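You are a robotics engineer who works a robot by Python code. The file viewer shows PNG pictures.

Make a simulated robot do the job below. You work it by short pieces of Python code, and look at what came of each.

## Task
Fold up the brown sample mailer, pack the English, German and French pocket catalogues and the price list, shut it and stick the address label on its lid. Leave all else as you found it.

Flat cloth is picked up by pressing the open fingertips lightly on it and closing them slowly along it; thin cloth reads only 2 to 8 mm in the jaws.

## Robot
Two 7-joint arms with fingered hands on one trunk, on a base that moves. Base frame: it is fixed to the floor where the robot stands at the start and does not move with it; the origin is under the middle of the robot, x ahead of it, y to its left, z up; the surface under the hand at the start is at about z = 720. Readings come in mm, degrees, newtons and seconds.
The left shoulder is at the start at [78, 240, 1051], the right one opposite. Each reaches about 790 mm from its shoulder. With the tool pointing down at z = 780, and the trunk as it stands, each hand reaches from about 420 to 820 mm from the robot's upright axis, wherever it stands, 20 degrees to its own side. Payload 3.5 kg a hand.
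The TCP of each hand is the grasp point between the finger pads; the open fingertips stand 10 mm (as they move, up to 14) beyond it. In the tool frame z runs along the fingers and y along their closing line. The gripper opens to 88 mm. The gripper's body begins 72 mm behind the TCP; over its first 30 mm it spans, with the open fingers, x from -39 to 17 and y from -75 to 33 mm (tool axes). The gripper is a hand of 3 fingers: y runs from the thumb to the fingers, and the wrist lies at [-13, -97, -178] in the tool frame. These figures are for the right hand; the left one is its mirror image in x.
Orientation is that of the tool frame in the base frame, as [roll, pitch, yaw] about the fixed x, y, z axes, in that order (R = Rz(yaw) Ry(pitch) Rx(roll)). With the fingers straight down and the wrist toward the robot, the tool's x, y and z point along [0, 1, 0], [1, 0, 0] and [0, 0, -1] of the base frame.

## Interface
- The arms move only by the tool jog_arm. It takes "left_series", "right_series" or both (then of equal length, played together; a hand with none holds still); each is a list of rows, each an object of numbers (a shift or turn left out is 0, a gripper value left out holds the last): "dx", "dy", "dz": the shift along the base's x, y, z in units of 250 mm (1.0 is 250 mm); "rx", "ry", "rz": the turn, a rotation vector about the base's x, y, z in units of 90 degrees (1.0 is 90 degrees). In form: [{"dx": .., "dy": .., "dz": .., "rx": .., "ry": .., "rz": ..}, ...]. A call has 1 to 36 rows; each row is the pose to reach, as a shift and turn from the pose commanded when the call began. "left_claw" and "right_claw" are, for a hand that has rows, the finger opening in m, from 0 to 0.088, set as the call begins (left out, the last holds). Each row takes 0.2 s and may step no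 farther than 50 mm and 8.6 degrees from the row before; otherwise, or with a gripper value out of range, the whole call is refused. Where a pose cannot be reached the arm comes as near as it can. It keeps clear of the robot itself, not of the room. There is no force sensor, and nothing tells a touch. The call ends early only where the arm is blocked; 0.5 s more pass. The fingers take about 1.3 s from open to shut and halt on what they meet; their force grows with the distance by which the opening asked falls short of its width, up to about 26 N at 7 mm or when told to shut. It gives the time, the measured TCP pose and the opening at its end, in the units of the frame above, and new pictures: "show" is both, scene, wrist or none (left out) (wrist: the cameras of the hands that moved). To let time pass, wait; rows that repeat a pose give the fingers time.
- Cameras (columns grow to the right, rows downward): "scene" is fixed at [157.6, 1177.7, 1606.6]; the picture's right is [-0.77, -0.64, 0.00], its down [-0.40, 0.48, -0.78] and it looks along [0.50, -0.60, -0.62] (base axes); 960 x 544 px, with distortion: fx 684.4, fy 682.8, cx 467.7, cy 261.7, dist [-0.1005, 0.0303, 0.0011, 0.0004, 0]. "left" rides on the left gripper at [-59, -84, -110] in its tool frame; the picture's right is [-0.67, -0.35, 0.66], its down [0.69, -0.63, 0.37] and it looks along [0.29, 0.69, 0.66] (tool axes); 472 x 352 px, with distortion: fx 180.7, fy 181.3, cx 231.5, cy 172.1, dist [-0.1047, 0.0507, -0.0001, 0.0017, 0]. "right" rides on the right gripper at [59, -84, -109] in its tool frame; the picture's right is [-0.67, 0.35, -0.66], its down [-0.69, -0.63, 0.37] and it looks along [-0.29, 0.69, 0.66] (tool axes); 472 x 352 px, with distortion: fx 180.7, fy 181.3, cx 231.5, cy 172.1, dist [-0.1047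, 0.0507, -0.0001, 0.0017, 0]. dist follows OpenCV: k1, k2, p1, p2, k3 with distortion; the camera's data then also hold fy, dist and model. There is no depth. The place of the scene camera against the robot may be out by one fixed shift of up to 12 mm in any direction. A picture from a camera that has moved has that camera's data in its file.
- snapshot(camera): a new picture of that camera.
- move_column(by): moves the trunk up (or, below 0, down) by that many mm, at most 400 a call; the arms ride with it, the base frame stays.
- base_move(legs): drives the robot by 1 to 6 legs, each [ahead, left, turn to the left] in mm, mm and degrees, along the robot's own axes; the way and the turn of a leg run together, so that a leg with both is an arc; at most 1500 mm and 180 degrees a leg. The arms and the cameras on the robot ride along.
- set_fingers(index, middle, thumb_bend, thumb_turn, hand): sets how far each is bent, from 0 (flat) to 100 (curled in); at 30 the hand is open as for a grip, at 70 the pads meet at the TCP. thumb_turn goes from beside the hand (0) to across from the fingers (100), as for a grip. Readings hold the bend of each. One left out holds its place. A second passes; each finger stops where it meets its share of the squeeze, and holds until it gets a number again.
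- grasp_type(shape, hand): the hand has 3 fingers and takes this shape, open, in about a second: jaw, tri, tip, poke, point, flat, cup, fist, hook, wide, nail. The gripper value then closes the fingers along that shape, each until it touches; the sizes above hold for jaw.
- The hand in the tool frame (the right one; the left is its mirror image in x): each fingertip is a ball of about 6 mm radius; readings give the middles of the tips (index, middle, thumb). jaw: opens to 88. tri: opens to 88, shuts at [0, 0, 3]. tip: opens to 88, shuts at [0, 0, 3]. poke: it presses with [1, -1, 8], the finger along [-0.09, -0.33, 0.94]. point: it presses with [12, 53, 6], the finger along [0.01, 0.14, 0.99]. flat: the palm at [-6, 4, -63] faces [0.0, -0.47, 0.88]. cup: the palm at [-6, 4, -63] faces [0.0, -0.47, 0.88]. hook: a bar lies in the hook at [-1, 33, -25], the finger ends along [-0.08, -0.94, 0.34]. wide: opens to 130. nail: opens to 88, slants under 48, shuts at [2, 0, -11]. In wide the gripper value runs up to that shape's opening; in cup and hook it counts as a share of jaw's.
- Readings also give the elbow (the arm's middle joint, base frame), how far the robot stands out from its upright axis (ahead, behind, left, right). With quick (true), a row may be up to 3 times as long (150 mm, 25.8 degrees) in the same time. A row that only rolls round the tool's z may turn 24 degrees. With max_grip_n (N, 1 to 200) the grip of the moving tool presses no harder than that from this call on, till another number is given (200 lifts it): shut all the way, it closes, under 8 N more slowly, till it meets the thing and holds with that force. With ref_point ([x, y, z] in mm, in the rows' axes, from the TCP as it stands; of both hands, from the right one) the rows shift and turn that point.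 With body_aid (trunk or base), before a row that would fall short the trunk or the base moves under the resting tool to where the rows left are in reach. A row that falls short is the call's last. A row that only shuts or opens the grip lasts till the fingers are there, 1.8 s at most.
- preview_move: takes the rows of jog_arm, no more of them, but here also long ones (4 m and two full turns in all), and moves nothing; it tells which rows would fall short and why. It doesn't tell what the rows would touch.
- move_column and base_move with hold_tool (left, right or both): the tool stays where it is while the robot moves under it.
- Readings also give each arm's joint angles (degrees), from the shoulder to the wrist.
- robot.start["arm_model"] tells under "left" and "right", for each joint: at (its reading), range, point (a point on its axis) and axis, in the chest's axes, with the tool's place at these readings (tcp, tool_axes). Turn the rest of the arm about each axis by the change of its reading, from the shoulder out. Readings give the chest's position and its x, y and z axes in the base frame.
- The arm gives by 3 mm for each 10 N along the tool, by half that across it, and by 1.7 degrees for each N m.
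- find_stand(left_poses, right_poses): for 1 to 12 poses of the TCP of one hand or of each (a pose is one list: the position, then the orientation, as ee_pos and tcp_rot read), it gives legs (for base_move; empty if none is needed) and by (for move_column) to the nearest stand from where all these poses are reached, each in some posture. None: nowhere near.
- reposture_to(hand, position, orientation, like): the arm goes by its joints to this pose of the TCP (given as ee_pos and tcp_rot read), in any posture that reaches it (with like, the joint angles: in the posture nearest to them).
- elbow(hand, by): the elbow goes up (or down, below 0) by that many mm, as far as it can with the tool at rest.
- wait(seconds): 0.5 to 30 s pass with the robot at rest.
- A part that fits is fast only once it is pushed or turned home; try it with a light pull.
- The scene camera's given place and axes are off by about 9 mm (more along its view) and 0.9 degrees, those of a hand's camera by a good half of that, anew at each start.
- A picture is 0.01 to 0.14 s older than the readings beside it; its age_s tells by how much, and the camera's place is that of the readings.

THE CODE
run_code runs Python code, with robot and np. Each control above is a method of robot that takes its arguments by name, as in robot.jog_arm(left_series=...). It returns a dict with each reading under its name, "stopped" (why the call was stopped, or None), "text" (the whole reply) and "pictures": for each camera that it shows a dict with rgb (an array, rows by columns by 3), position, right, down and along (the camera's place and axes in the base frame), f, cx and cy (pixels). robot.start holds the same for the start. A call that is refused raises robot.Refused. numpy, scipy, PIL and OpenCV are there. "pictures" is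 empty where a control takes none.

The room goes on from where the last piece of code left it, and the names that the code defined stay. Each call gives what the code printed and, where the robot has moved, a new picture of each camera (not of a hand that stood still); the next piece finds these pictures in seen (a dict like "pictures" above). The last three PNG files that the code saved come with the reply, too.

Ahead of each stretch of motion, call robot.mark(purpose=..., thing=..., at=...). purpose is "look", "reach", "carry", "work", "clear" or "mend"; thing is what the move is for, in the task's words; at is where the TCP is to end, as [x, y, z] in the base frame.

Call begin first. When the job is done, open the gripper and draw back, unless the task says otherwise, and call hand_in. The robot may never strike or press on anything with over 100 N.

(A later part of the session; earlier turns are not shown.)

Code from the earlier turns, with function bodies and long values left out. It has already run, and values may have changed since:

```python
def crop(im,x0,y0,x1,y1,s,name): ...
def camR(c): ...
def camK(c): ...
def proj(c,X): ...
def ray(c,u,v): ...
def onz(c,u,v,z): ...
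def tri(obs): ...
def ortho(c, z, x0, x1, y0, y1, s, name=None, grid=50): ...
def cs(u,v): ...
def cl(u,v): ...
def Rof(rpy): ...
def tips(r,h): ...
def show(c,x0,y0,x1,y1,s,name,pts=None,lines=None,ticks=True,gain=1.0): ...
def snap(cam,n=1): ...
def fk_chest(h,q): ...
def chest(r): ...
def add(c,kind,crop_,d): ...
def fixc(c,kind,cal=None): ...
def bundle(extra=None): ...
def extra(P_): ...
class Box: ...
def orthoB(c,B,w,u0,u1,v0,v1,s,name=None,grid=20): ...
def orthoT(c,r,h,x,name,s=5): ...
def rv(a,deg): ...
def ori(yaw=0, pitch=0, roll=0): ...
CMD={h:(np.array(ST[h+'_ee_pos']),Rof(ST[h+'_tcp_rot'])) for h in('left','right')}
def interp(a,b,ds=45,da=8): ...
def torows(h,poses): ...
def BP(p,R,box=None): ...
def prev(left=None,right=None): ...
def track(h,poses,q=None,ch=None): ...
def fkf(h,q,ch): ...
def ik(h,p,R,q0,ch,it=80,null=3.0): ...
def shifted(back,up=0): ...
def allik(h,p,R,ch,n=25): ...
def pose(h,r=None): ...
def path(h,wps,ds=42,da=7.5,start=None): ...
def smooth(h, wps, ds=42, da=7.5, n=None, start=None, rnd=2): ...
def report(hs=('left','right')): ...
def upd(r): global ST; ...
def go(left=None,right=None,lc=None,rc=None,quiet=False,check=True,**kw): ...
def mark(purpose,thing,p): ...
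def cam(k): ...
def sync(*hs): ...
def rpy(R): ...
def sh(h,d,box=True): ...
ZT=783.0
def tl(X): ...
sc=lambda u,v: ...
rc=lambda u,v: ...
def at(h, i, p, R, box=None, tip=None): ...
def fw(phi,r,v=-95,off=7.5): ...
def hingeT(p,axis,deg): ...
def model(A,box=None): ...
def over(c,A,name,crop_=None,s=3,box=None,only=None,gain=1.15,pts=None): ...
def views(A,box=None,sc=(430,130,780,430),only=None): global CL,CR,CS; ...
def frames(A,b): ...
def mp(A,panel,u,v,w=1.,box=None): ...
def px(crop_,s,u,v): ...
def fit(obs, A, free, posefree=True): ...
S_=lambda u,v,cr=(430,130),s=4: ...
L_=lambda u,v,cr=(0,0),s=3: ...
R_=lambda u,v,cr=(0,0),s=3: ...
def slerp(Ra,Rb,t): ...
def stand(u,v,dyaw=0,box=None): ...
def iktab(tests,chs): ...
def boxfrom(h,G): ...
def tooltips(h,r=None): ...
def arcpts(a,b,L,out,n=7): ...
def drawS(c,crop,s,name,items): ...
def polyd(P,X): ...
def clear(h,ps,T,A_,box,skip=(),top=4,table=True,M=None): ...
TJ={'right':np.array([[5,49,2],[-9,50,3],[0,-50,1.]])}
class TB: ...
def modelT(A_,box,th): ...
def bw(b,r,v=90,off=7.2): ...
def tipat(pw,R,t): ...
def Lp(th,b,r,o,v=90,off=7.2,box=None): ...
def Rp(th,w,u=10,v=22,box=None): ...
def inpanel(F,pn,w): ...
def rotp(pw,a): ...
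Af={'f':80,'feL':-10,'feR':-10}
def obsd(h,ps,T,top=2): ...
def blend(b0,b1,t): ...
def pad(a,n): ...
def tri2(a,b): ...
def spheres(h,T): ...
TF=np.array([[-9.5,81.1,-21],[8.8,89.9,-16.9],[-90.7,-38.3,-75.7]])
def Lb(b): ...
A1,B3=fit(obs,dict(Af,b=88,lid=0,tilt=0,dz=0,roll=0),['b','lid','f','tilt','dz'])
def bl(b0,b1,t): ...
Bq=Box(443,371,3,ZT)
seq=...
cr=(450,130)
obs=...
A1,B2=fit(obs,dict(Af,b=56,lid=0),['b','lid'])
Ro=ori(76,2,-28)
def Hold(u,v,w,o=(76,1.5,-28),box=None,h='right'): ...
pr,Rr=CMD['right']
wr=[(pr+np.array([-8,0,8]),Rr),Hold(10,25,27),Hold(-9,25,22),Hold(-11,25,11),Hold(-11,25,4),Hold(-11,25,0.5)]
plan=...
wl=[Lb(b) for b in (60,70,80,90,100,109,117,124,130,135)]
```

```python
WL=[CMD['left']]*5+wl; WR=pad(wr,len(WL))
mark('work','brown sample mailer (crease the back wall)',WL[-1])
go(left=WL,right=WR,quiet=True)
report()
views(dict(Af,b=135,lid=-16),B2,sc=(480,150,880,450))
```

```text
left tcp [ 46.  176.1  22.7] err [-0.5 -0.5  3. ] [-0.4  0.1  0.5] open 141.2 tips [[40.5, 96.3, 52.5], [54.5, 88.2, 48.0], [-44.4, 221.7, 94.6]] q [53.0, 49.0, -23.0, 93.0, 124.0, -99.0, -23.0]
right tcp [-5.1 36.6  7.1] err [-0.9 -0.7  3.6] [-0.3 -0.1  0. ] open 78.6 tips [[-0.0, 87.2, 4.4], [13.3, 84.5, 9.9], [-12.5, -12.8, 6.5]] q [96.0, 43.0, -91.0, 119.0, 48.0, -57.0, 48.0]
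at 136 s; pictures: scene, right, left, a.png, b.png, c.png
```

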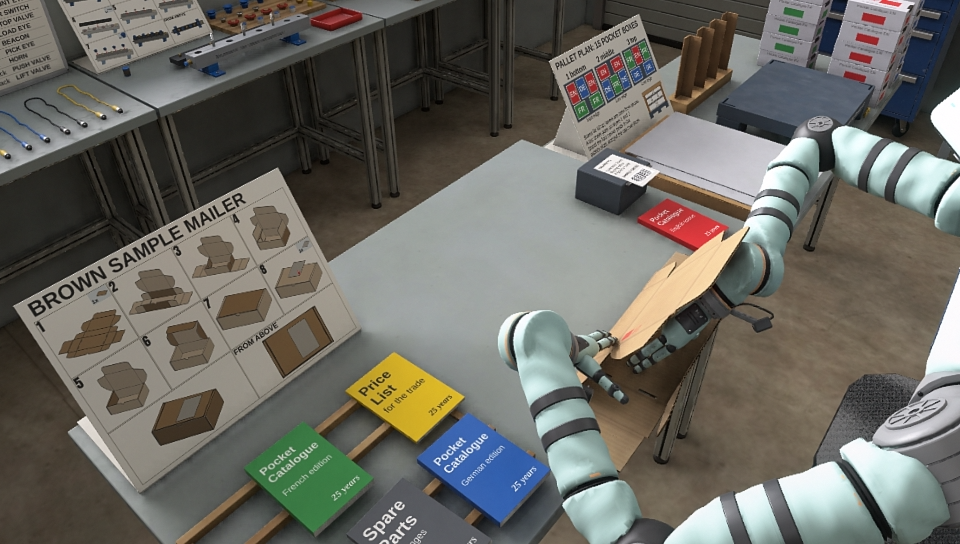

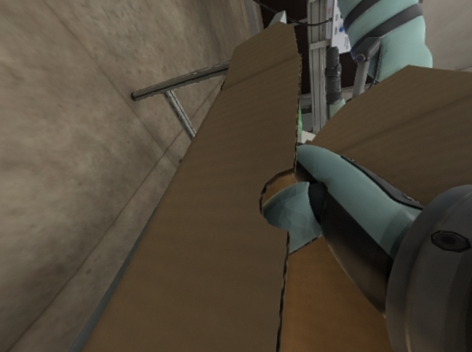

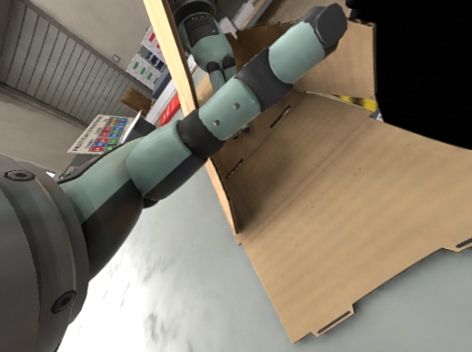

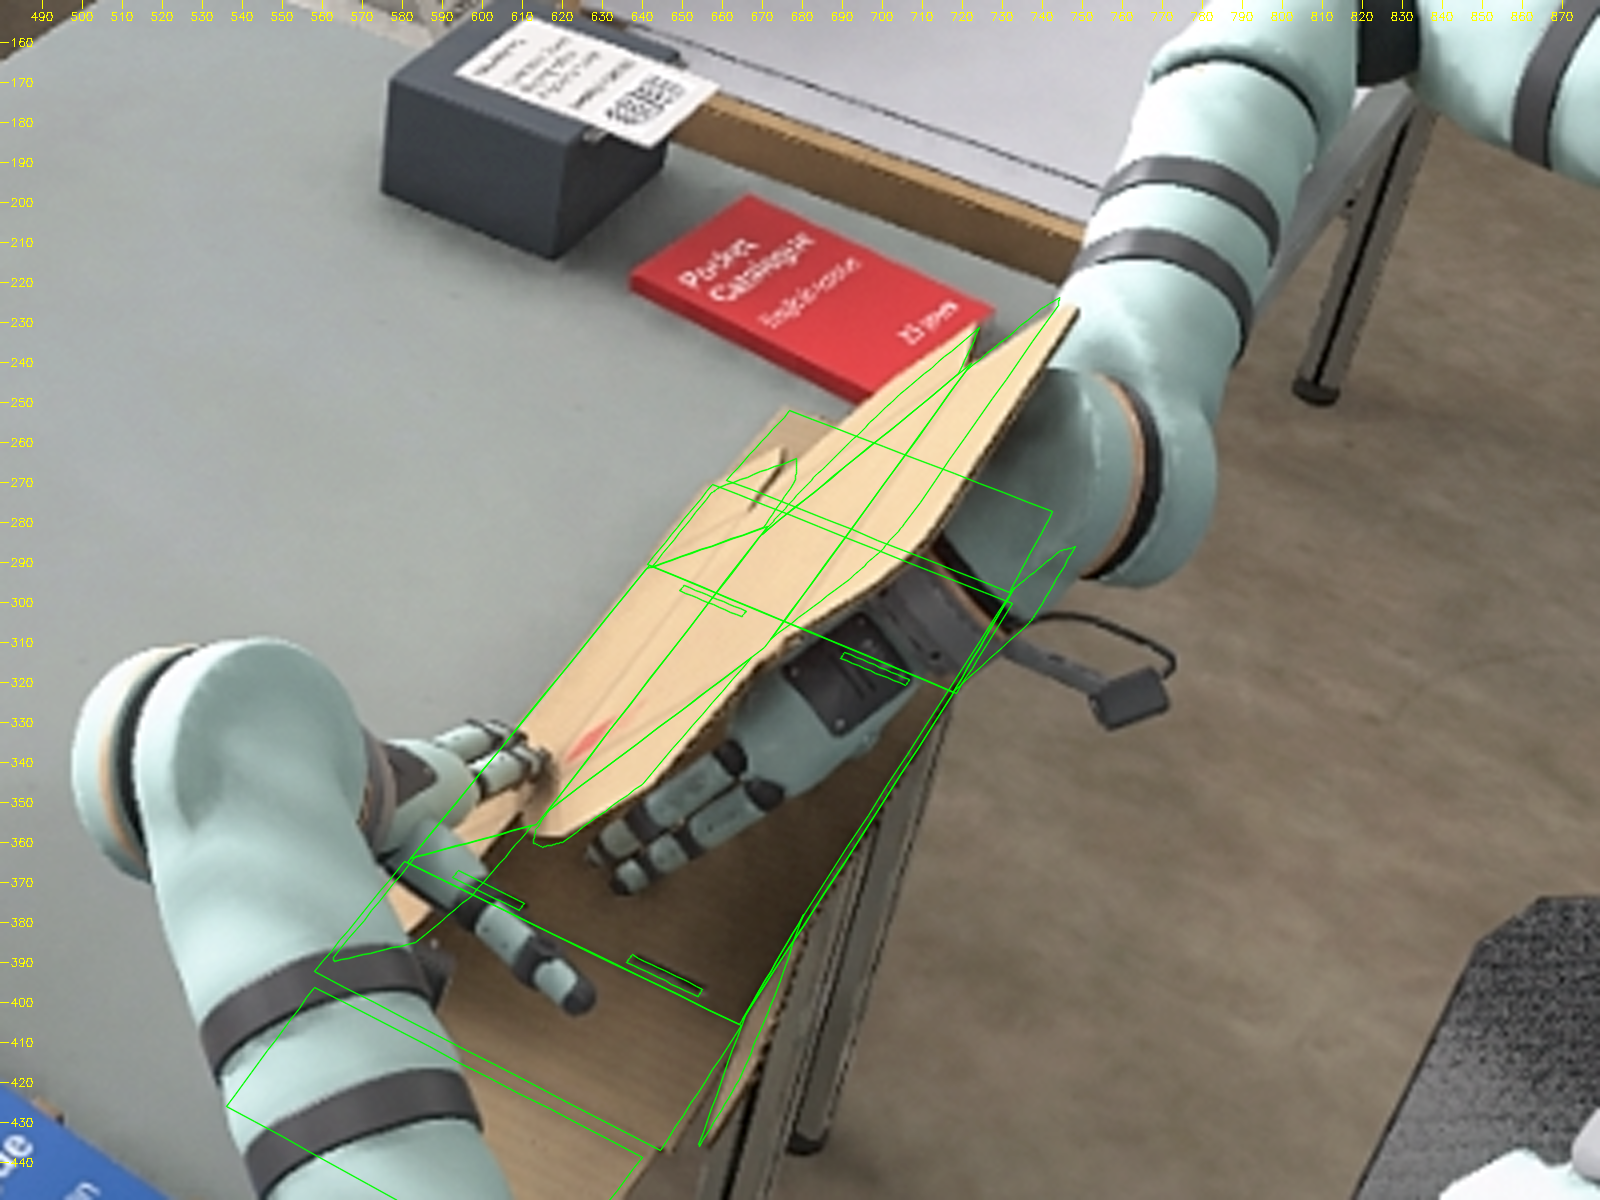

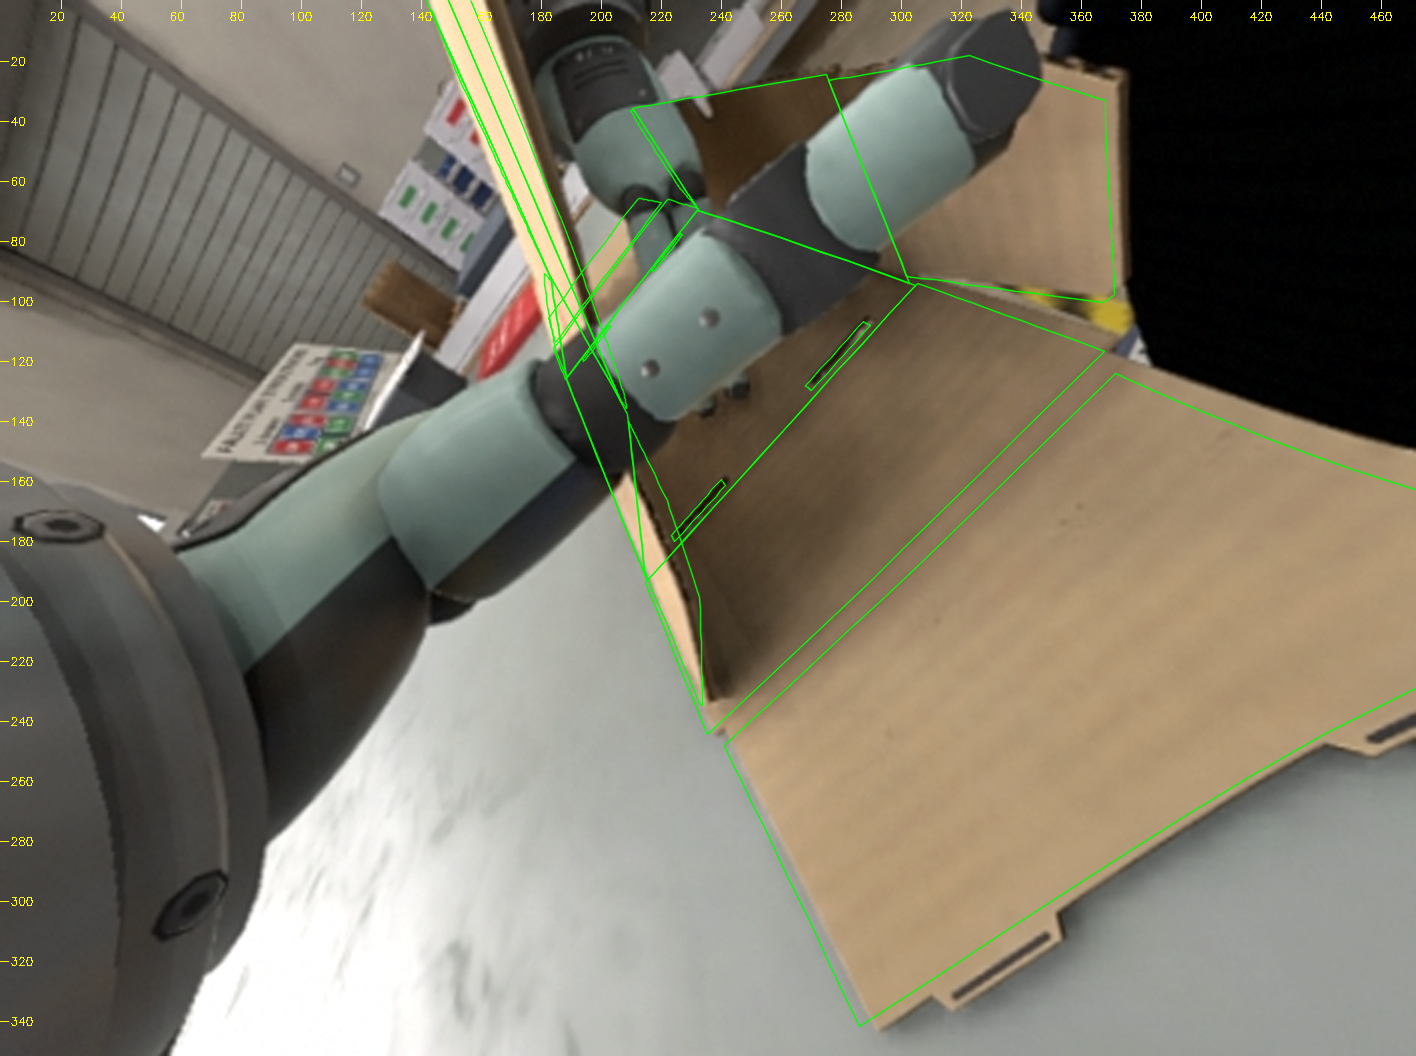

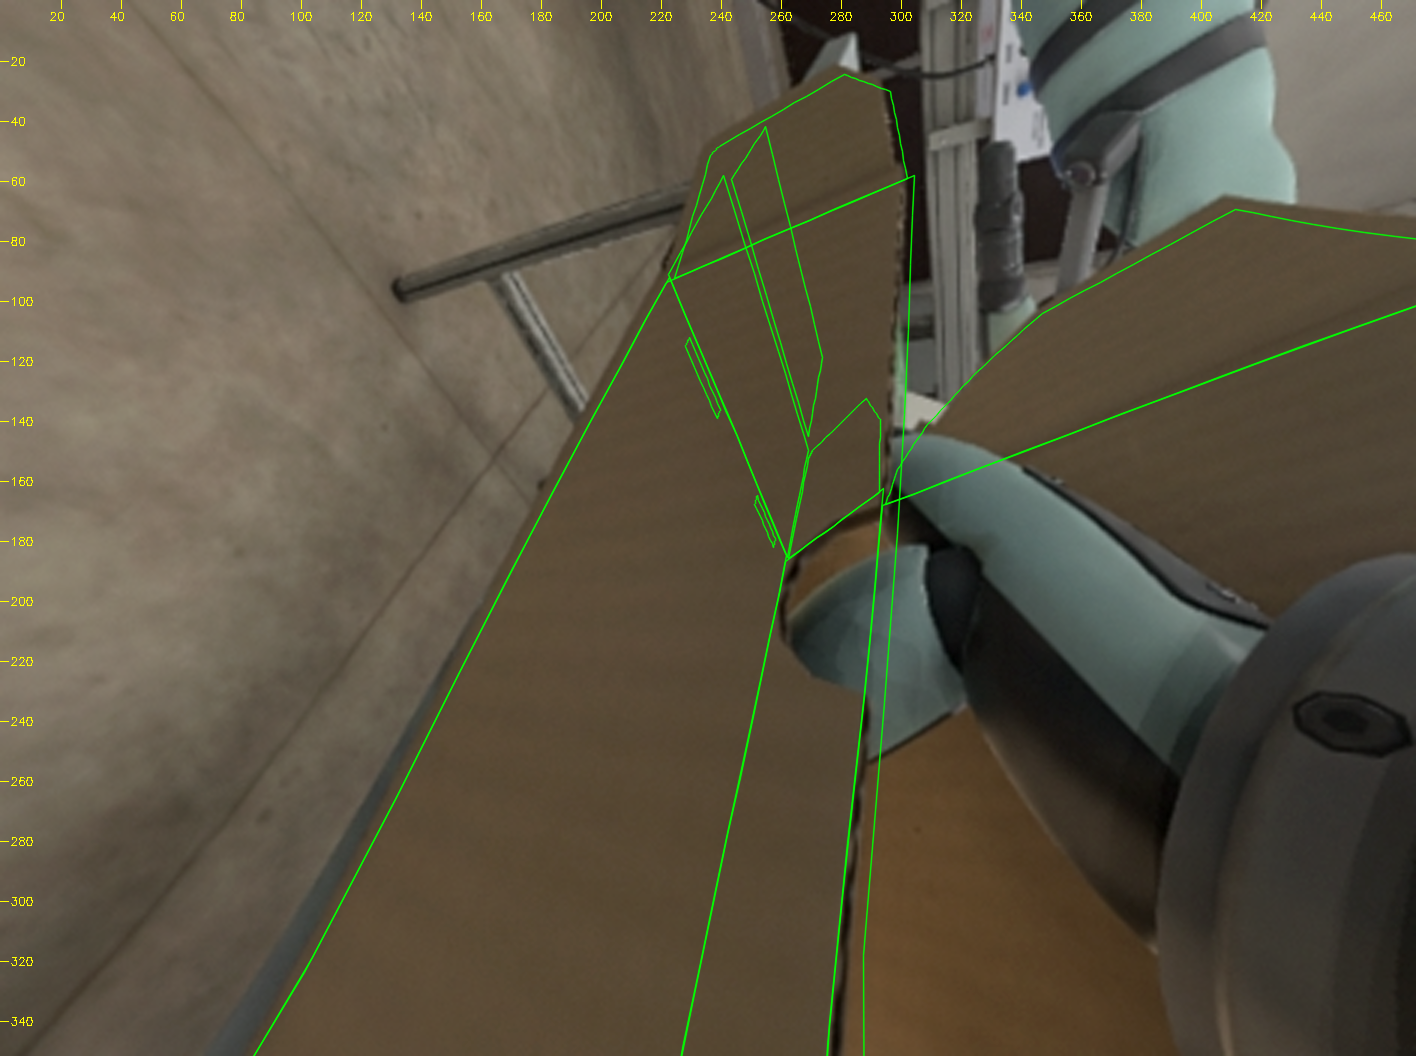

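```python
import inspect
report()
print(CMD)
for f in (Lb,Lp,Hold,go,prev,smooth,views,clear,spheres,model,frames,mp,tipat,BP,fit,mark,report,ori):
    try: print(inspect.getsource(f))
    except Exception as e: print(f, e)
```

```text
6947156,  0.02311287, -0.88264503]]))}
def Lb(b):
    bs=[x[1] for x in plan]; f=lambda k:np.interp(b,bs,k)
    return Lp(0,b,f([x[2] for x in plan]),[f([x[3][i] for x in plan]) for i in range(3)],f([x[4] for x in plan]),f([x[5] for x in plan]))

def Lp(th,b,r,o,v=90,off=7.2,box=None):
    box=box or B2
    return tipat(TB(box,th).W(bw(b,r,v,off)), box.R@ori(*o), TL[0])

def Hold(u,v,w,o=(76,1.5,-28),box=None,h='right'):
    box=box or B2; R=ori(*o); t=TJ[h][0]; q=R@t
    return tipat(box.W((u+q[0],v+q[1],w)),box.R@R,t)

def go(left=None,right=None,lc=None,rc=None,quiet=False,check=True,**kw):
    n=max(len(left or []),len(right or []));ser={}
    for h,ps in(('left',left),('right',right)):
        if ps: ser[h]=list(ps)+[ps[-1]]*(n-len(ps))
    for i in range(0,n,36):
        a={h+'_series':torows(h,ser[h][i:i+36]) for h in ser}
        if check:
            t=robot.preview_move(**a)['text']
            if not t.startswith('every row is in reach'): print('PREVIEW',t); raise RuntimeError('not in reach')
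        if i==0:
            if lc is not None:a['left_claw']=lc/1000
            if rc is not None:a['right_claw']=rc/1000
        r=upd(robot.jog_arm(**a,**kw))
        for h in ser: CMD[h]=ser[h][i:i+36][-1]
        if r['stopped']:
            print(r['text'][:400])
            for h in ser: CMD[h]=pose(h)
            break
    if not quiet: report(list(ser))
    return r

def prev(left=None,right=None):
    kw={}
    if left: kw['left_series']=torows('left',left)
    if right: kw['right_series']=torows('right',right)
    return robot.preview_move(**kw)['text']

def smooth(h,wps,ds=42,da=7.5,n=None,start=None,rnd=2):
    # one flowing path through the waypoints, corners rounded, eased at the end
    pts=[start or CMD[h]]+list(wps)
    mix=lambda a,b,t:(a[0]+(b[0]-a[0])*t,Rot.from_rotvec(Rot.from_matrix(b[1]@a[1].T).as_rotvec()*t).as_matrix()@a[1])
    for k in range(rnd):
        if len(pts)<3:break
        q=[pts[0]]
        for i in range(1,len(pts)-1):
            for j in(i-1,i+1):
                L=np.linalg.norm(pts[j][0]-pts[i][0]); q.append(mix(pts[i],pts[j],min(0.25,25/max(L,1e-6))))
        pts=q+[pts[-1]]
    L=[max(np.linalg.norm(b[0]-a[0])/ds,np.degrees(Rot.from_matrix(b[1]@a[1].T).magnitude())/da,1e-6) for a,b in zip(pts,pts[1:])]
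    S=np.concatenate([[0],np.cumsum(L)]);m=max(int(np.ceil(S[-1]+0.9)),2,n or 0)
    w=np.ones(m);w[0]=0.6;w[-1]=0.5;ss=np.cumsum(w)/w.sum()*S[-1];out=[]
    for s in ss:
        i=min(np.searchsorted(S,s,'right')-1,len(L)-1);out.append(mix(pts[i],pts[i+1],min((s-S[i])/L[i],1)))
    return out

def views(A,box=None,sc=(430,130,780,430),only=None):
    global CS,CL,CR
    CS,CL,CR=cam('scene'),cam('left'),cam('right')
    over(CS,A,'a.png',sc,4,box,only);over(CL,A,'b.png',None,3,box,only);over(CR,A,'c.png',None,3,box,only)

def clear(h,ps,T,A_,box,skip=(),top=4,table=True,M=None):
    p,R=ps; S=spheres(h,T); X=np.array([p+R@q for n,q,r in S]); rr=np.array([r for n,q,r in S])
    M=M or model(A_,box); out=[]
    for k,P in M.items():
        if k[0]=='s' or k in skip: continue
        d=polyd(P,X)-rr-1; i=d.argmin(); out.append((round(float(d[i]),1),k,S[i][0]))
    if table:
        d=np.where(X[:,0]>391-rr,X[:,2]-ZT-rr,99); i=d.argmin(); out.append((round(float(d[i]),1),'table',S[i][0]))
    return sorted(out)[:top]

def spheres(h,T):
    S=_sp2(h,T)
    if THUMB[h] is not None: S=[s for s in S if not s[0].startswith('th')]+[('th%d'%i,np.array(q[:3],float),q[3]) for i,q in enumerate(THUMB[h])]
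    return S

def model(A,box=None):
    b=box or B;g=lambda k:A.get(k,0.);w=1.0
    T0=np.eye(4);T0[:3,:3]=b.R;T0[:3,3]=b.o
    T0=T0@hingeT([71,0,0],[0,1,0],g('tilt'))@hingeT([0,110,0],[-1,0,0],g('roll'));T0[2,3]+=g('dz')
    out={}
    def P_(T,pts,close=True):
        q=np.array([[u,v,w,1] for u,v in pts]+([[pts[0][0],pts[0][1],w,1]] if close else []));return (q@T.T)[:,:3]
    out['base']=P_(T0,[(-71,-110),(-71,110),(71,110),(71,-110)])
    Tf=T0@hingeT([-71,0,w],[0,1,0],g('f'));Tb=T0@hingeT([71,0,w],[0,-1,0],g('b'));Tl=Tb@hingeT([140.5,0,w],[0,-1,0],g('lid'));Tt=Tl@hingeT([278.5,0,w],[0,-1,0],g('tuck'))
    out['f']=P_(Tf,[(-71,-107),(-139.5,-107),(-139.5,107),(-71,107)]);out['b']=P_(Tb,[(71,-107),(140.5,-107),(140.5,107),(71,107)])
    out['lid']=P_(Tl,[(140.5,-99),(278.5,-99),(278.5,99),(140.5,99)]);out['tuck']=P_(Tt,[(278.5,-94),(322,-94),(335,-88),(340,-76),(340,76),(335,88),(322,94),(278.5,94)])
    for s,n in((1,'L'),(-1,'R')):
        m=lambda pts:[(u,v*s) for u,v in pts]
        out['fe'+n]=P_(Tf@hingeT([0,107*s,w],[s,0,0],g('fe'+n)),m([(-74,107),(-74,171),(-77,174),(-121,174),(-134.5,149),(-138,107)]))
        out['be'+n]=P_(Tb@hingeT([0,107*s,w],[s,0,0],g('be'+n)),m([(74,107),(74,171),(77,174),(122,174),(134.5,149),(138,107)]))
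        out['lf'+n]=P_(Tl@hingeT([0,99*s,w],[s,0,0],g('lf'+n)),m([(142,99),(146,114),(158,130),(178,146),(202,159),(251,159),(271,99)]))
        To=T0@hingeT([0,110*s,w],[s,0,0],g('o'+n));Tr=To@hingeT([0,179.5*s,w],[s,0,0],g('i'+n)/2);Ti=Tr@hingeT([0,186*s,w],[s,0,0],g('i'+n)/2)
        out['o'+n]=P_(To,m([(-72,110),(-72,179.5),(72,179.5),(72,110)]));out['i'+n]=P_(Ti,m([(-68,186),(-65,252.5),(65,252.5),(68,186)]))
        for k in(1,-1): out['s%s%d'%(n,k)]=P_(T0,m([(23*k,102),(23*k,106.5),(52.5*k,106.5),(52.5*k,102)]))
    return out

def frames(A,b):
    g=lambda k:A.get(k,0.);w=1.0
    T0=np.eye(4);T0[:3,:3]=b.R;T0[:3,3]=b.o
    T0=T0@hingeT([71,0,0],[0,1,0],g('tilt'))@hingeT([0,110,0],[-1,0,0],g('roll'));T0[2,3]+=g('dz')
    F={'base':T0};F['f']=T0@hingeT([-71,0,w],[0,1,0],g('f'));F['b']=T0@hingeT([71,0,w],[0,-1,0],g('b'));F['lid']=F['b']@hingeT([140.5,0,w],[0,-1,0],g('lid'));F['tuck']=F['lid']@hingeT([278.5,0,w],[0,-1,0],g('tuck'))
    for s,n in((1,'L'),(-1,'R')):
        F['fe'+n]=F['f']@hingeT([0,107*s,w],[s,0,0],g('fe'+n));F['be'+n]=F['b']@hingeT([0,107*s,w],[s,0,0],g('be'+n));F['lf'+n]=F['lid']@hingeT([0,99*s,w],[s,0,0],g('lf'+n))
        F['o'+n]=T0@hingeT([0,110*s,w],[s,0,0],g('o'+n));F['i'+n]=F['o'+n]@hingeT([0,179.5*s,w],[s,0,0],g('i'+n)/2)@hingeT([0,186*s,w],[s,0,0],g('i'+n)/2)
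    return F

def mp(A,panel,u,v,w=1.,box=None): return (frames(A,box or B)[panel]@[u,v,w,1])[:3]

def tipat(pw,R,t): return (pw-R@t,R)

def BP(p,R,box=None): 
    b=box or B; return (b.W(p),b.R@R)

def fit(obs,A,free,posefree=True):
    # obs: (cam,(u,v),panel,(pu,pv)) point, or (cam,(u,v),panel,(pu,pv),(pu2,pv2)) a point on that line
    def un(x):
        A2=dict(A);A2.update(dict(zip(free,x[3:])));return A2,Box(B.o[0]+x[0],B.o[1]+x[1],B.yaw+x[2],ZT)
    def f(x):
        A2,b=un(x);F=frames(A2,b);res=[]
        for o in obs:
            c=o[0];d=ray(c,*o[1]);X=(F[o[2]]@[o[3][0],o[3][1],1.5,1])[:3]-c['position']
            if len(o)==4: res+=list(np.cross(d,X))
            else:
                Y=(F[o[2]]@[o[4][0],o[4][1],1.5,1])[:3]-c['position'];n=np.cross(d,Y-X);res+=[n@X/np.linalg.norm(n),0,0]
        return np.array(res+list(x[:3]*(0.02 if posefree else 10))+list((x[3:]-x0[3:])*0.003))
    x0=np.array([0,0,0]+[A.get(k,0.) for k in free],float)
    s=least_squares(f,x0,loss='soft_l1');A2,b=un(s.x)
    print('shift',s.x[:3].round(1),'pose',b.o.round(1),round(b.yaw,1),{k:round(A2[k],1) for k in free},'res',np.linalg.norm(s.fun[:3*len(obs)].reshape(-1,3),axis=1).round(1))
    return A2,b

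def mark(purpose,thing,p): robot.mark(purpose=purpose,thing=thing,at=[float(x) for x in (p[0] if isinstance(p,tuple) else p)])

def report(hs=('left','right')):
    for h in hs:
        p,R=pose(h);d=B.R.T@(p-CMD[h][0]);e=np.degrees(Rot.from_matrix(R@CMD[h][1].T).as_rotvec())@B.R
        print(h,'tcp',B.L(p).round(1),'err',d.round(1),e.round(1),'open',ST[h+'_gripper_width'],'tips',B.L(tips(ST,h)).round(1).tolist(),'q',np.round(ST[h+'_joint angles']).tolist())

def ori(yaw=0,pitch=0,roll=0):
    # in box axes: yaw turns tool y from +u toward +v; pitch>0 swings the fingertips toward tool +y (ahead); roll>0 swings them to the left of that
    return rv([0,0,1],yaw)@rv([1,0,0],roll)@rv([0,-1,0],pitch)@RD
at 136 s; pictures: none, as the robot has not moved
```

```python
report()
print(plan)
A=dict(Af);A.update(b=131,lid=-10)
views(A,B2)
```

```text
left tcp [ 46.  176.1  22.7] err [-0.5 -0.5  3. ] [-0.4  0.1  0.5] open 141.2 tips [[40.5, 96.3, 52.5], [54.5, 88.2, 48.0], [-44.4, 221.7, 94.6]] q [53.0, 49.0, -23.0, 93.0, 124.0, -99.0, -23.0]
right tcp [-5.1 36.6  7.1] err [-0.9 -0.7  3.6] [-0.3 -0.1  0. ] open 78.6 tips [[-0.0, 87.2, 4.4], [13.3, 84.5, 9.9], [-12.5, -12.8, 6.5]] q [96.0, 43.0, -91.0, 119.0, 48.0, -57.0, 48.0]
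[(0, 52, 64, (-89, 27, -14), 83, 10), (0, 70, 65, (-91, 27, -14), 83, 8), (0, 85, 64, (-93, 25, -12), 83, 7), (0, 100, 64, (-94, 21, -8), 83, 6.5), (0, 115, 63, (-94, 14, -4), 83, 6), (0, 124, 62, (-94, 9, -2), 83, 6), (0, 135, 60, (-94, 5, 0), 83, 6), (0, 150, 58, (-94, 0, 0), 83, 6)]
at 138 s; pictures: a.png, b.png, c.png
```

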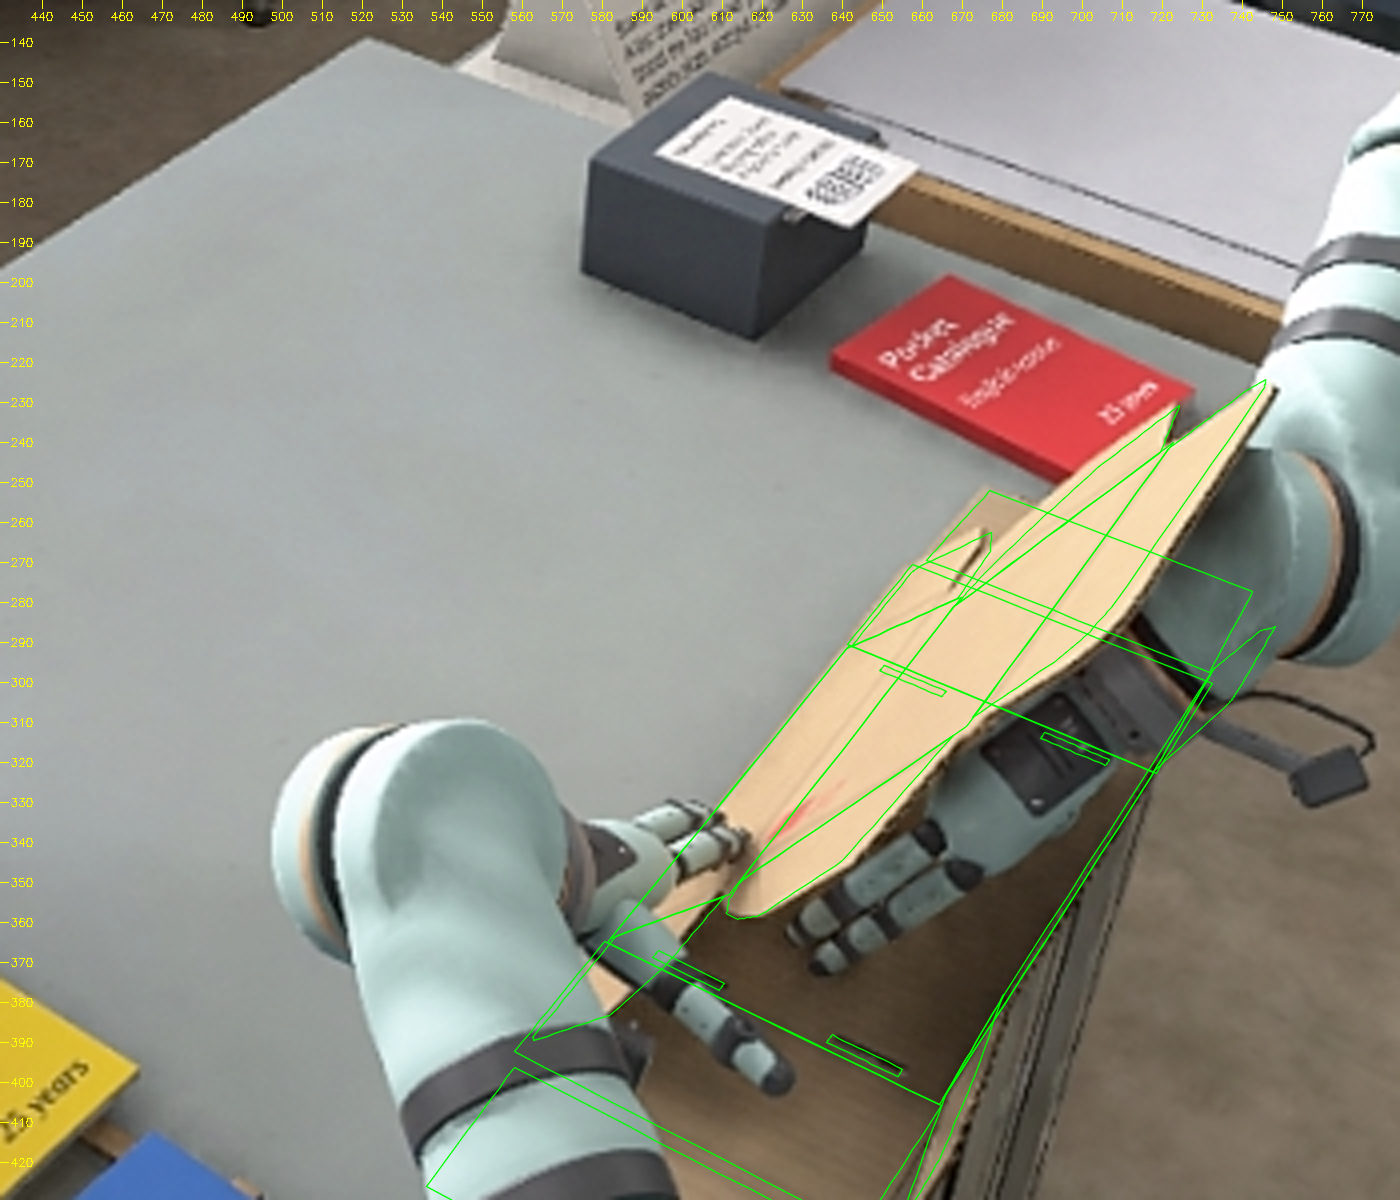

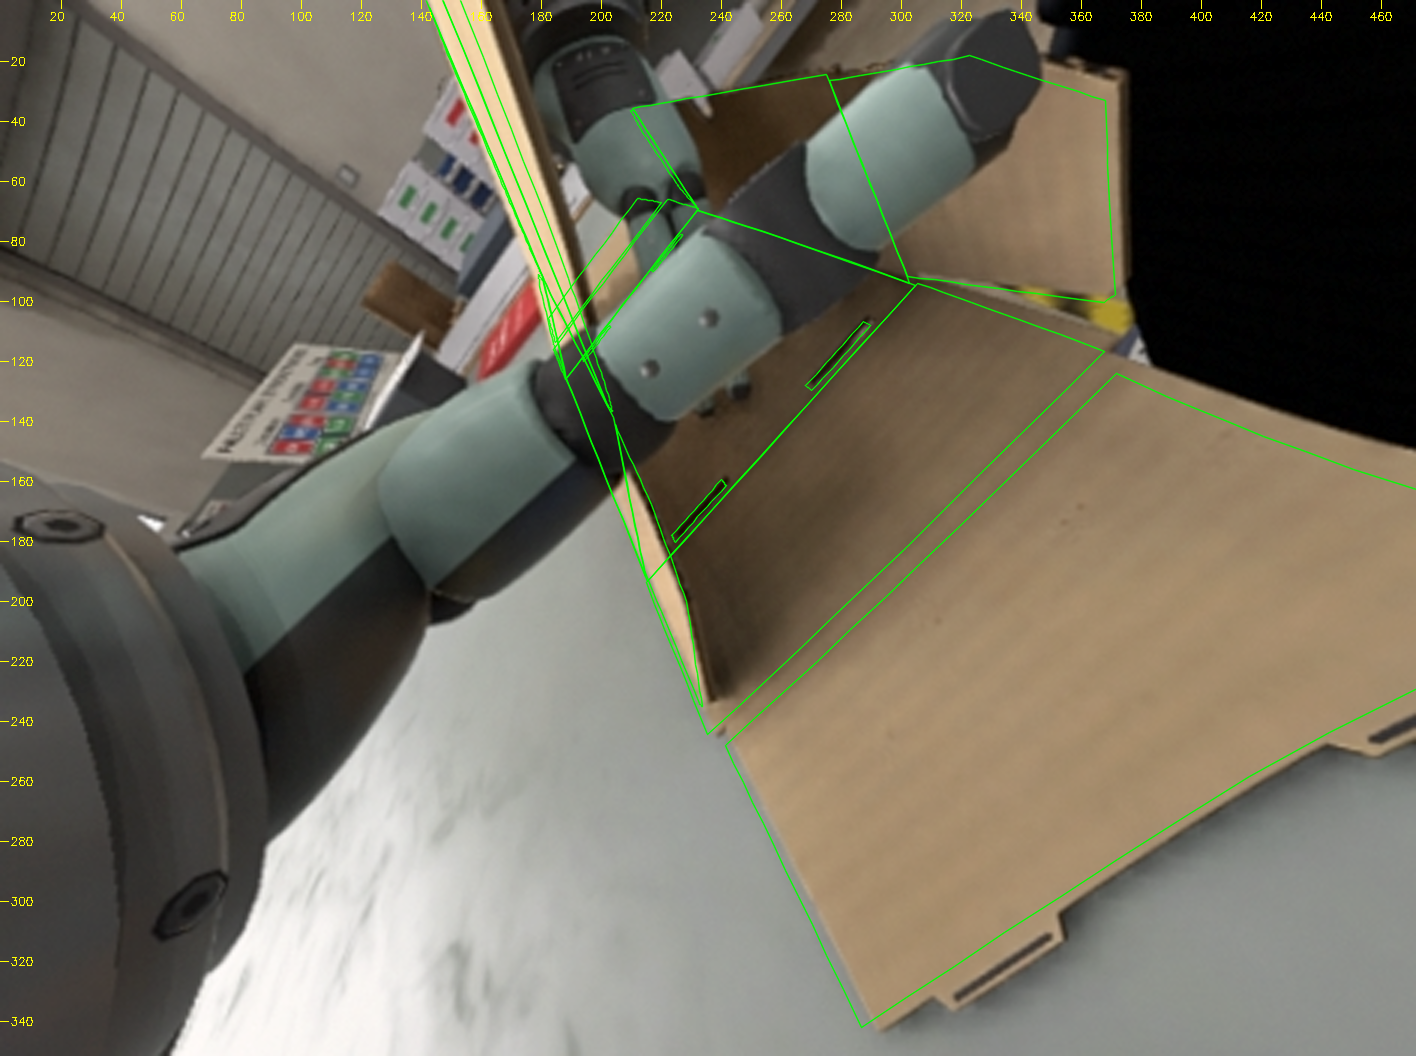

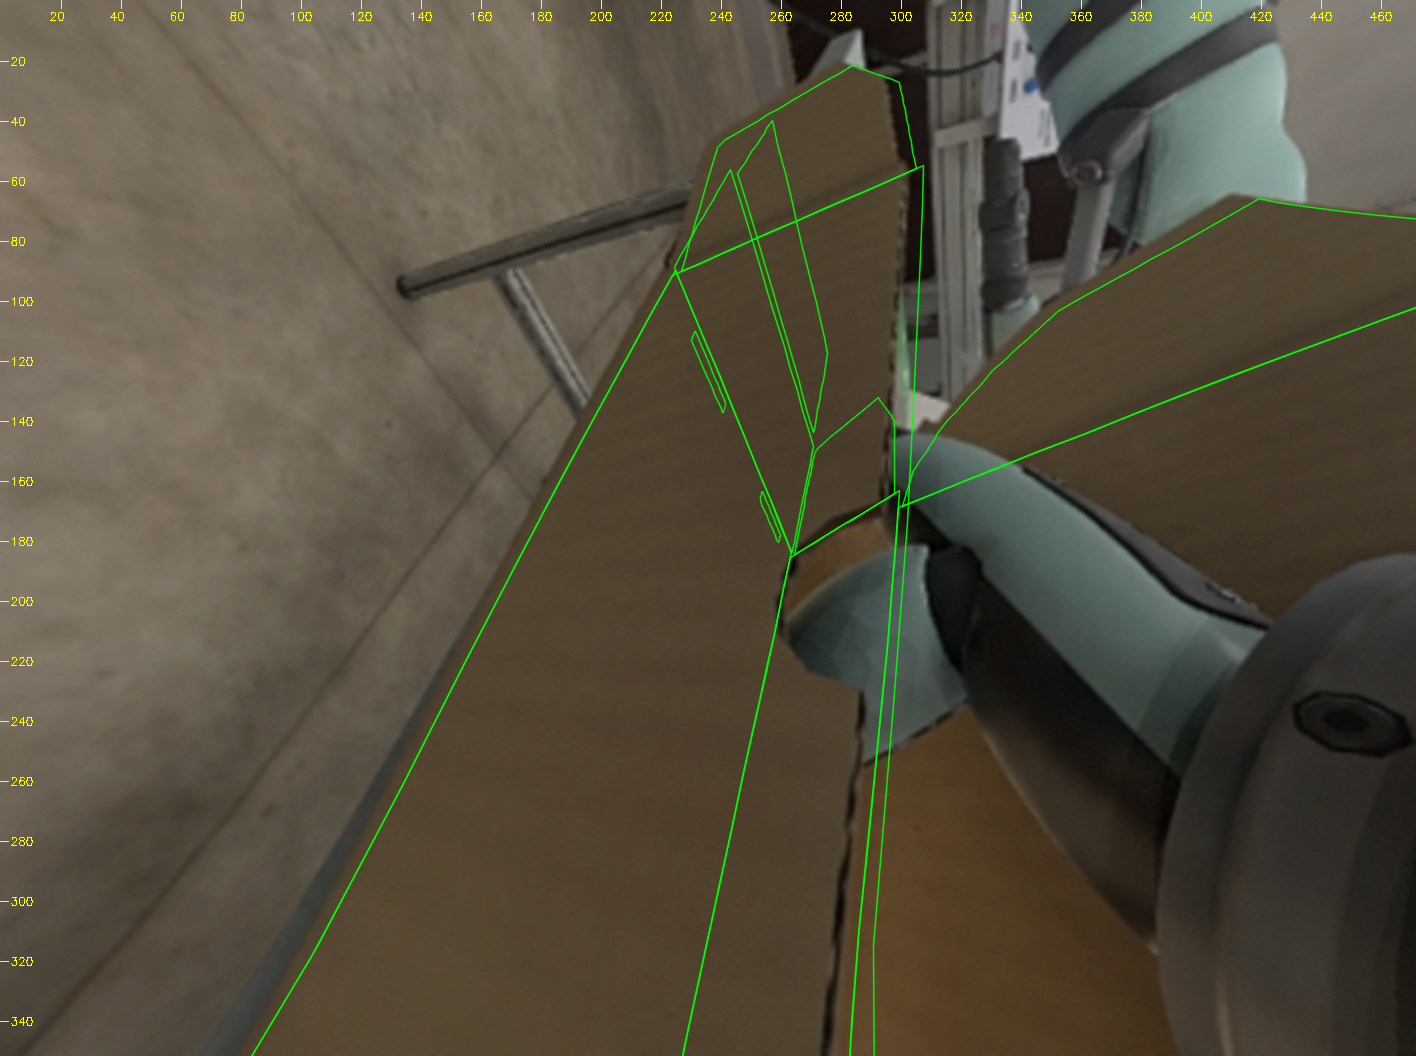

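```python
ps=[Lb(b) for b in (139,143,146,148)]
mark('work','back wall of the mailer',ps[-1])
r=go(left=ps)
report(['right'])
A=dict(Af);A.update(b=143,lid=-25)
views(A,B2)
```

```text
left tcp [ 39.2 178.3  18.8] err [0.7 0.2 3.8] [-1.3  0.   0.8] open 142.0 tips [[35.9, 95.1, 45.6], [48.2, 89.1, 38.8], [-51.6, 219.1, 93.1]] q [53.0, 50.0, -25.0, 95.0, 122.0, -99.0, -20.0]
right tcp [-5.3 36.5  7. ] err [-1.1 -0.8  3.5] [-0.6 -0.1  0. ] open 79.2 tips [[-0.1, 87.4, 4.9], [13.1, 84.4, 9.5], [-12.7, -12.9, 6.7]] q [96.0, 43.0, -92.0, 119.0, 48.0, -57.0, 48.0]
at 140 s; pictures: scene, left, a.png, b.png, c.png
```

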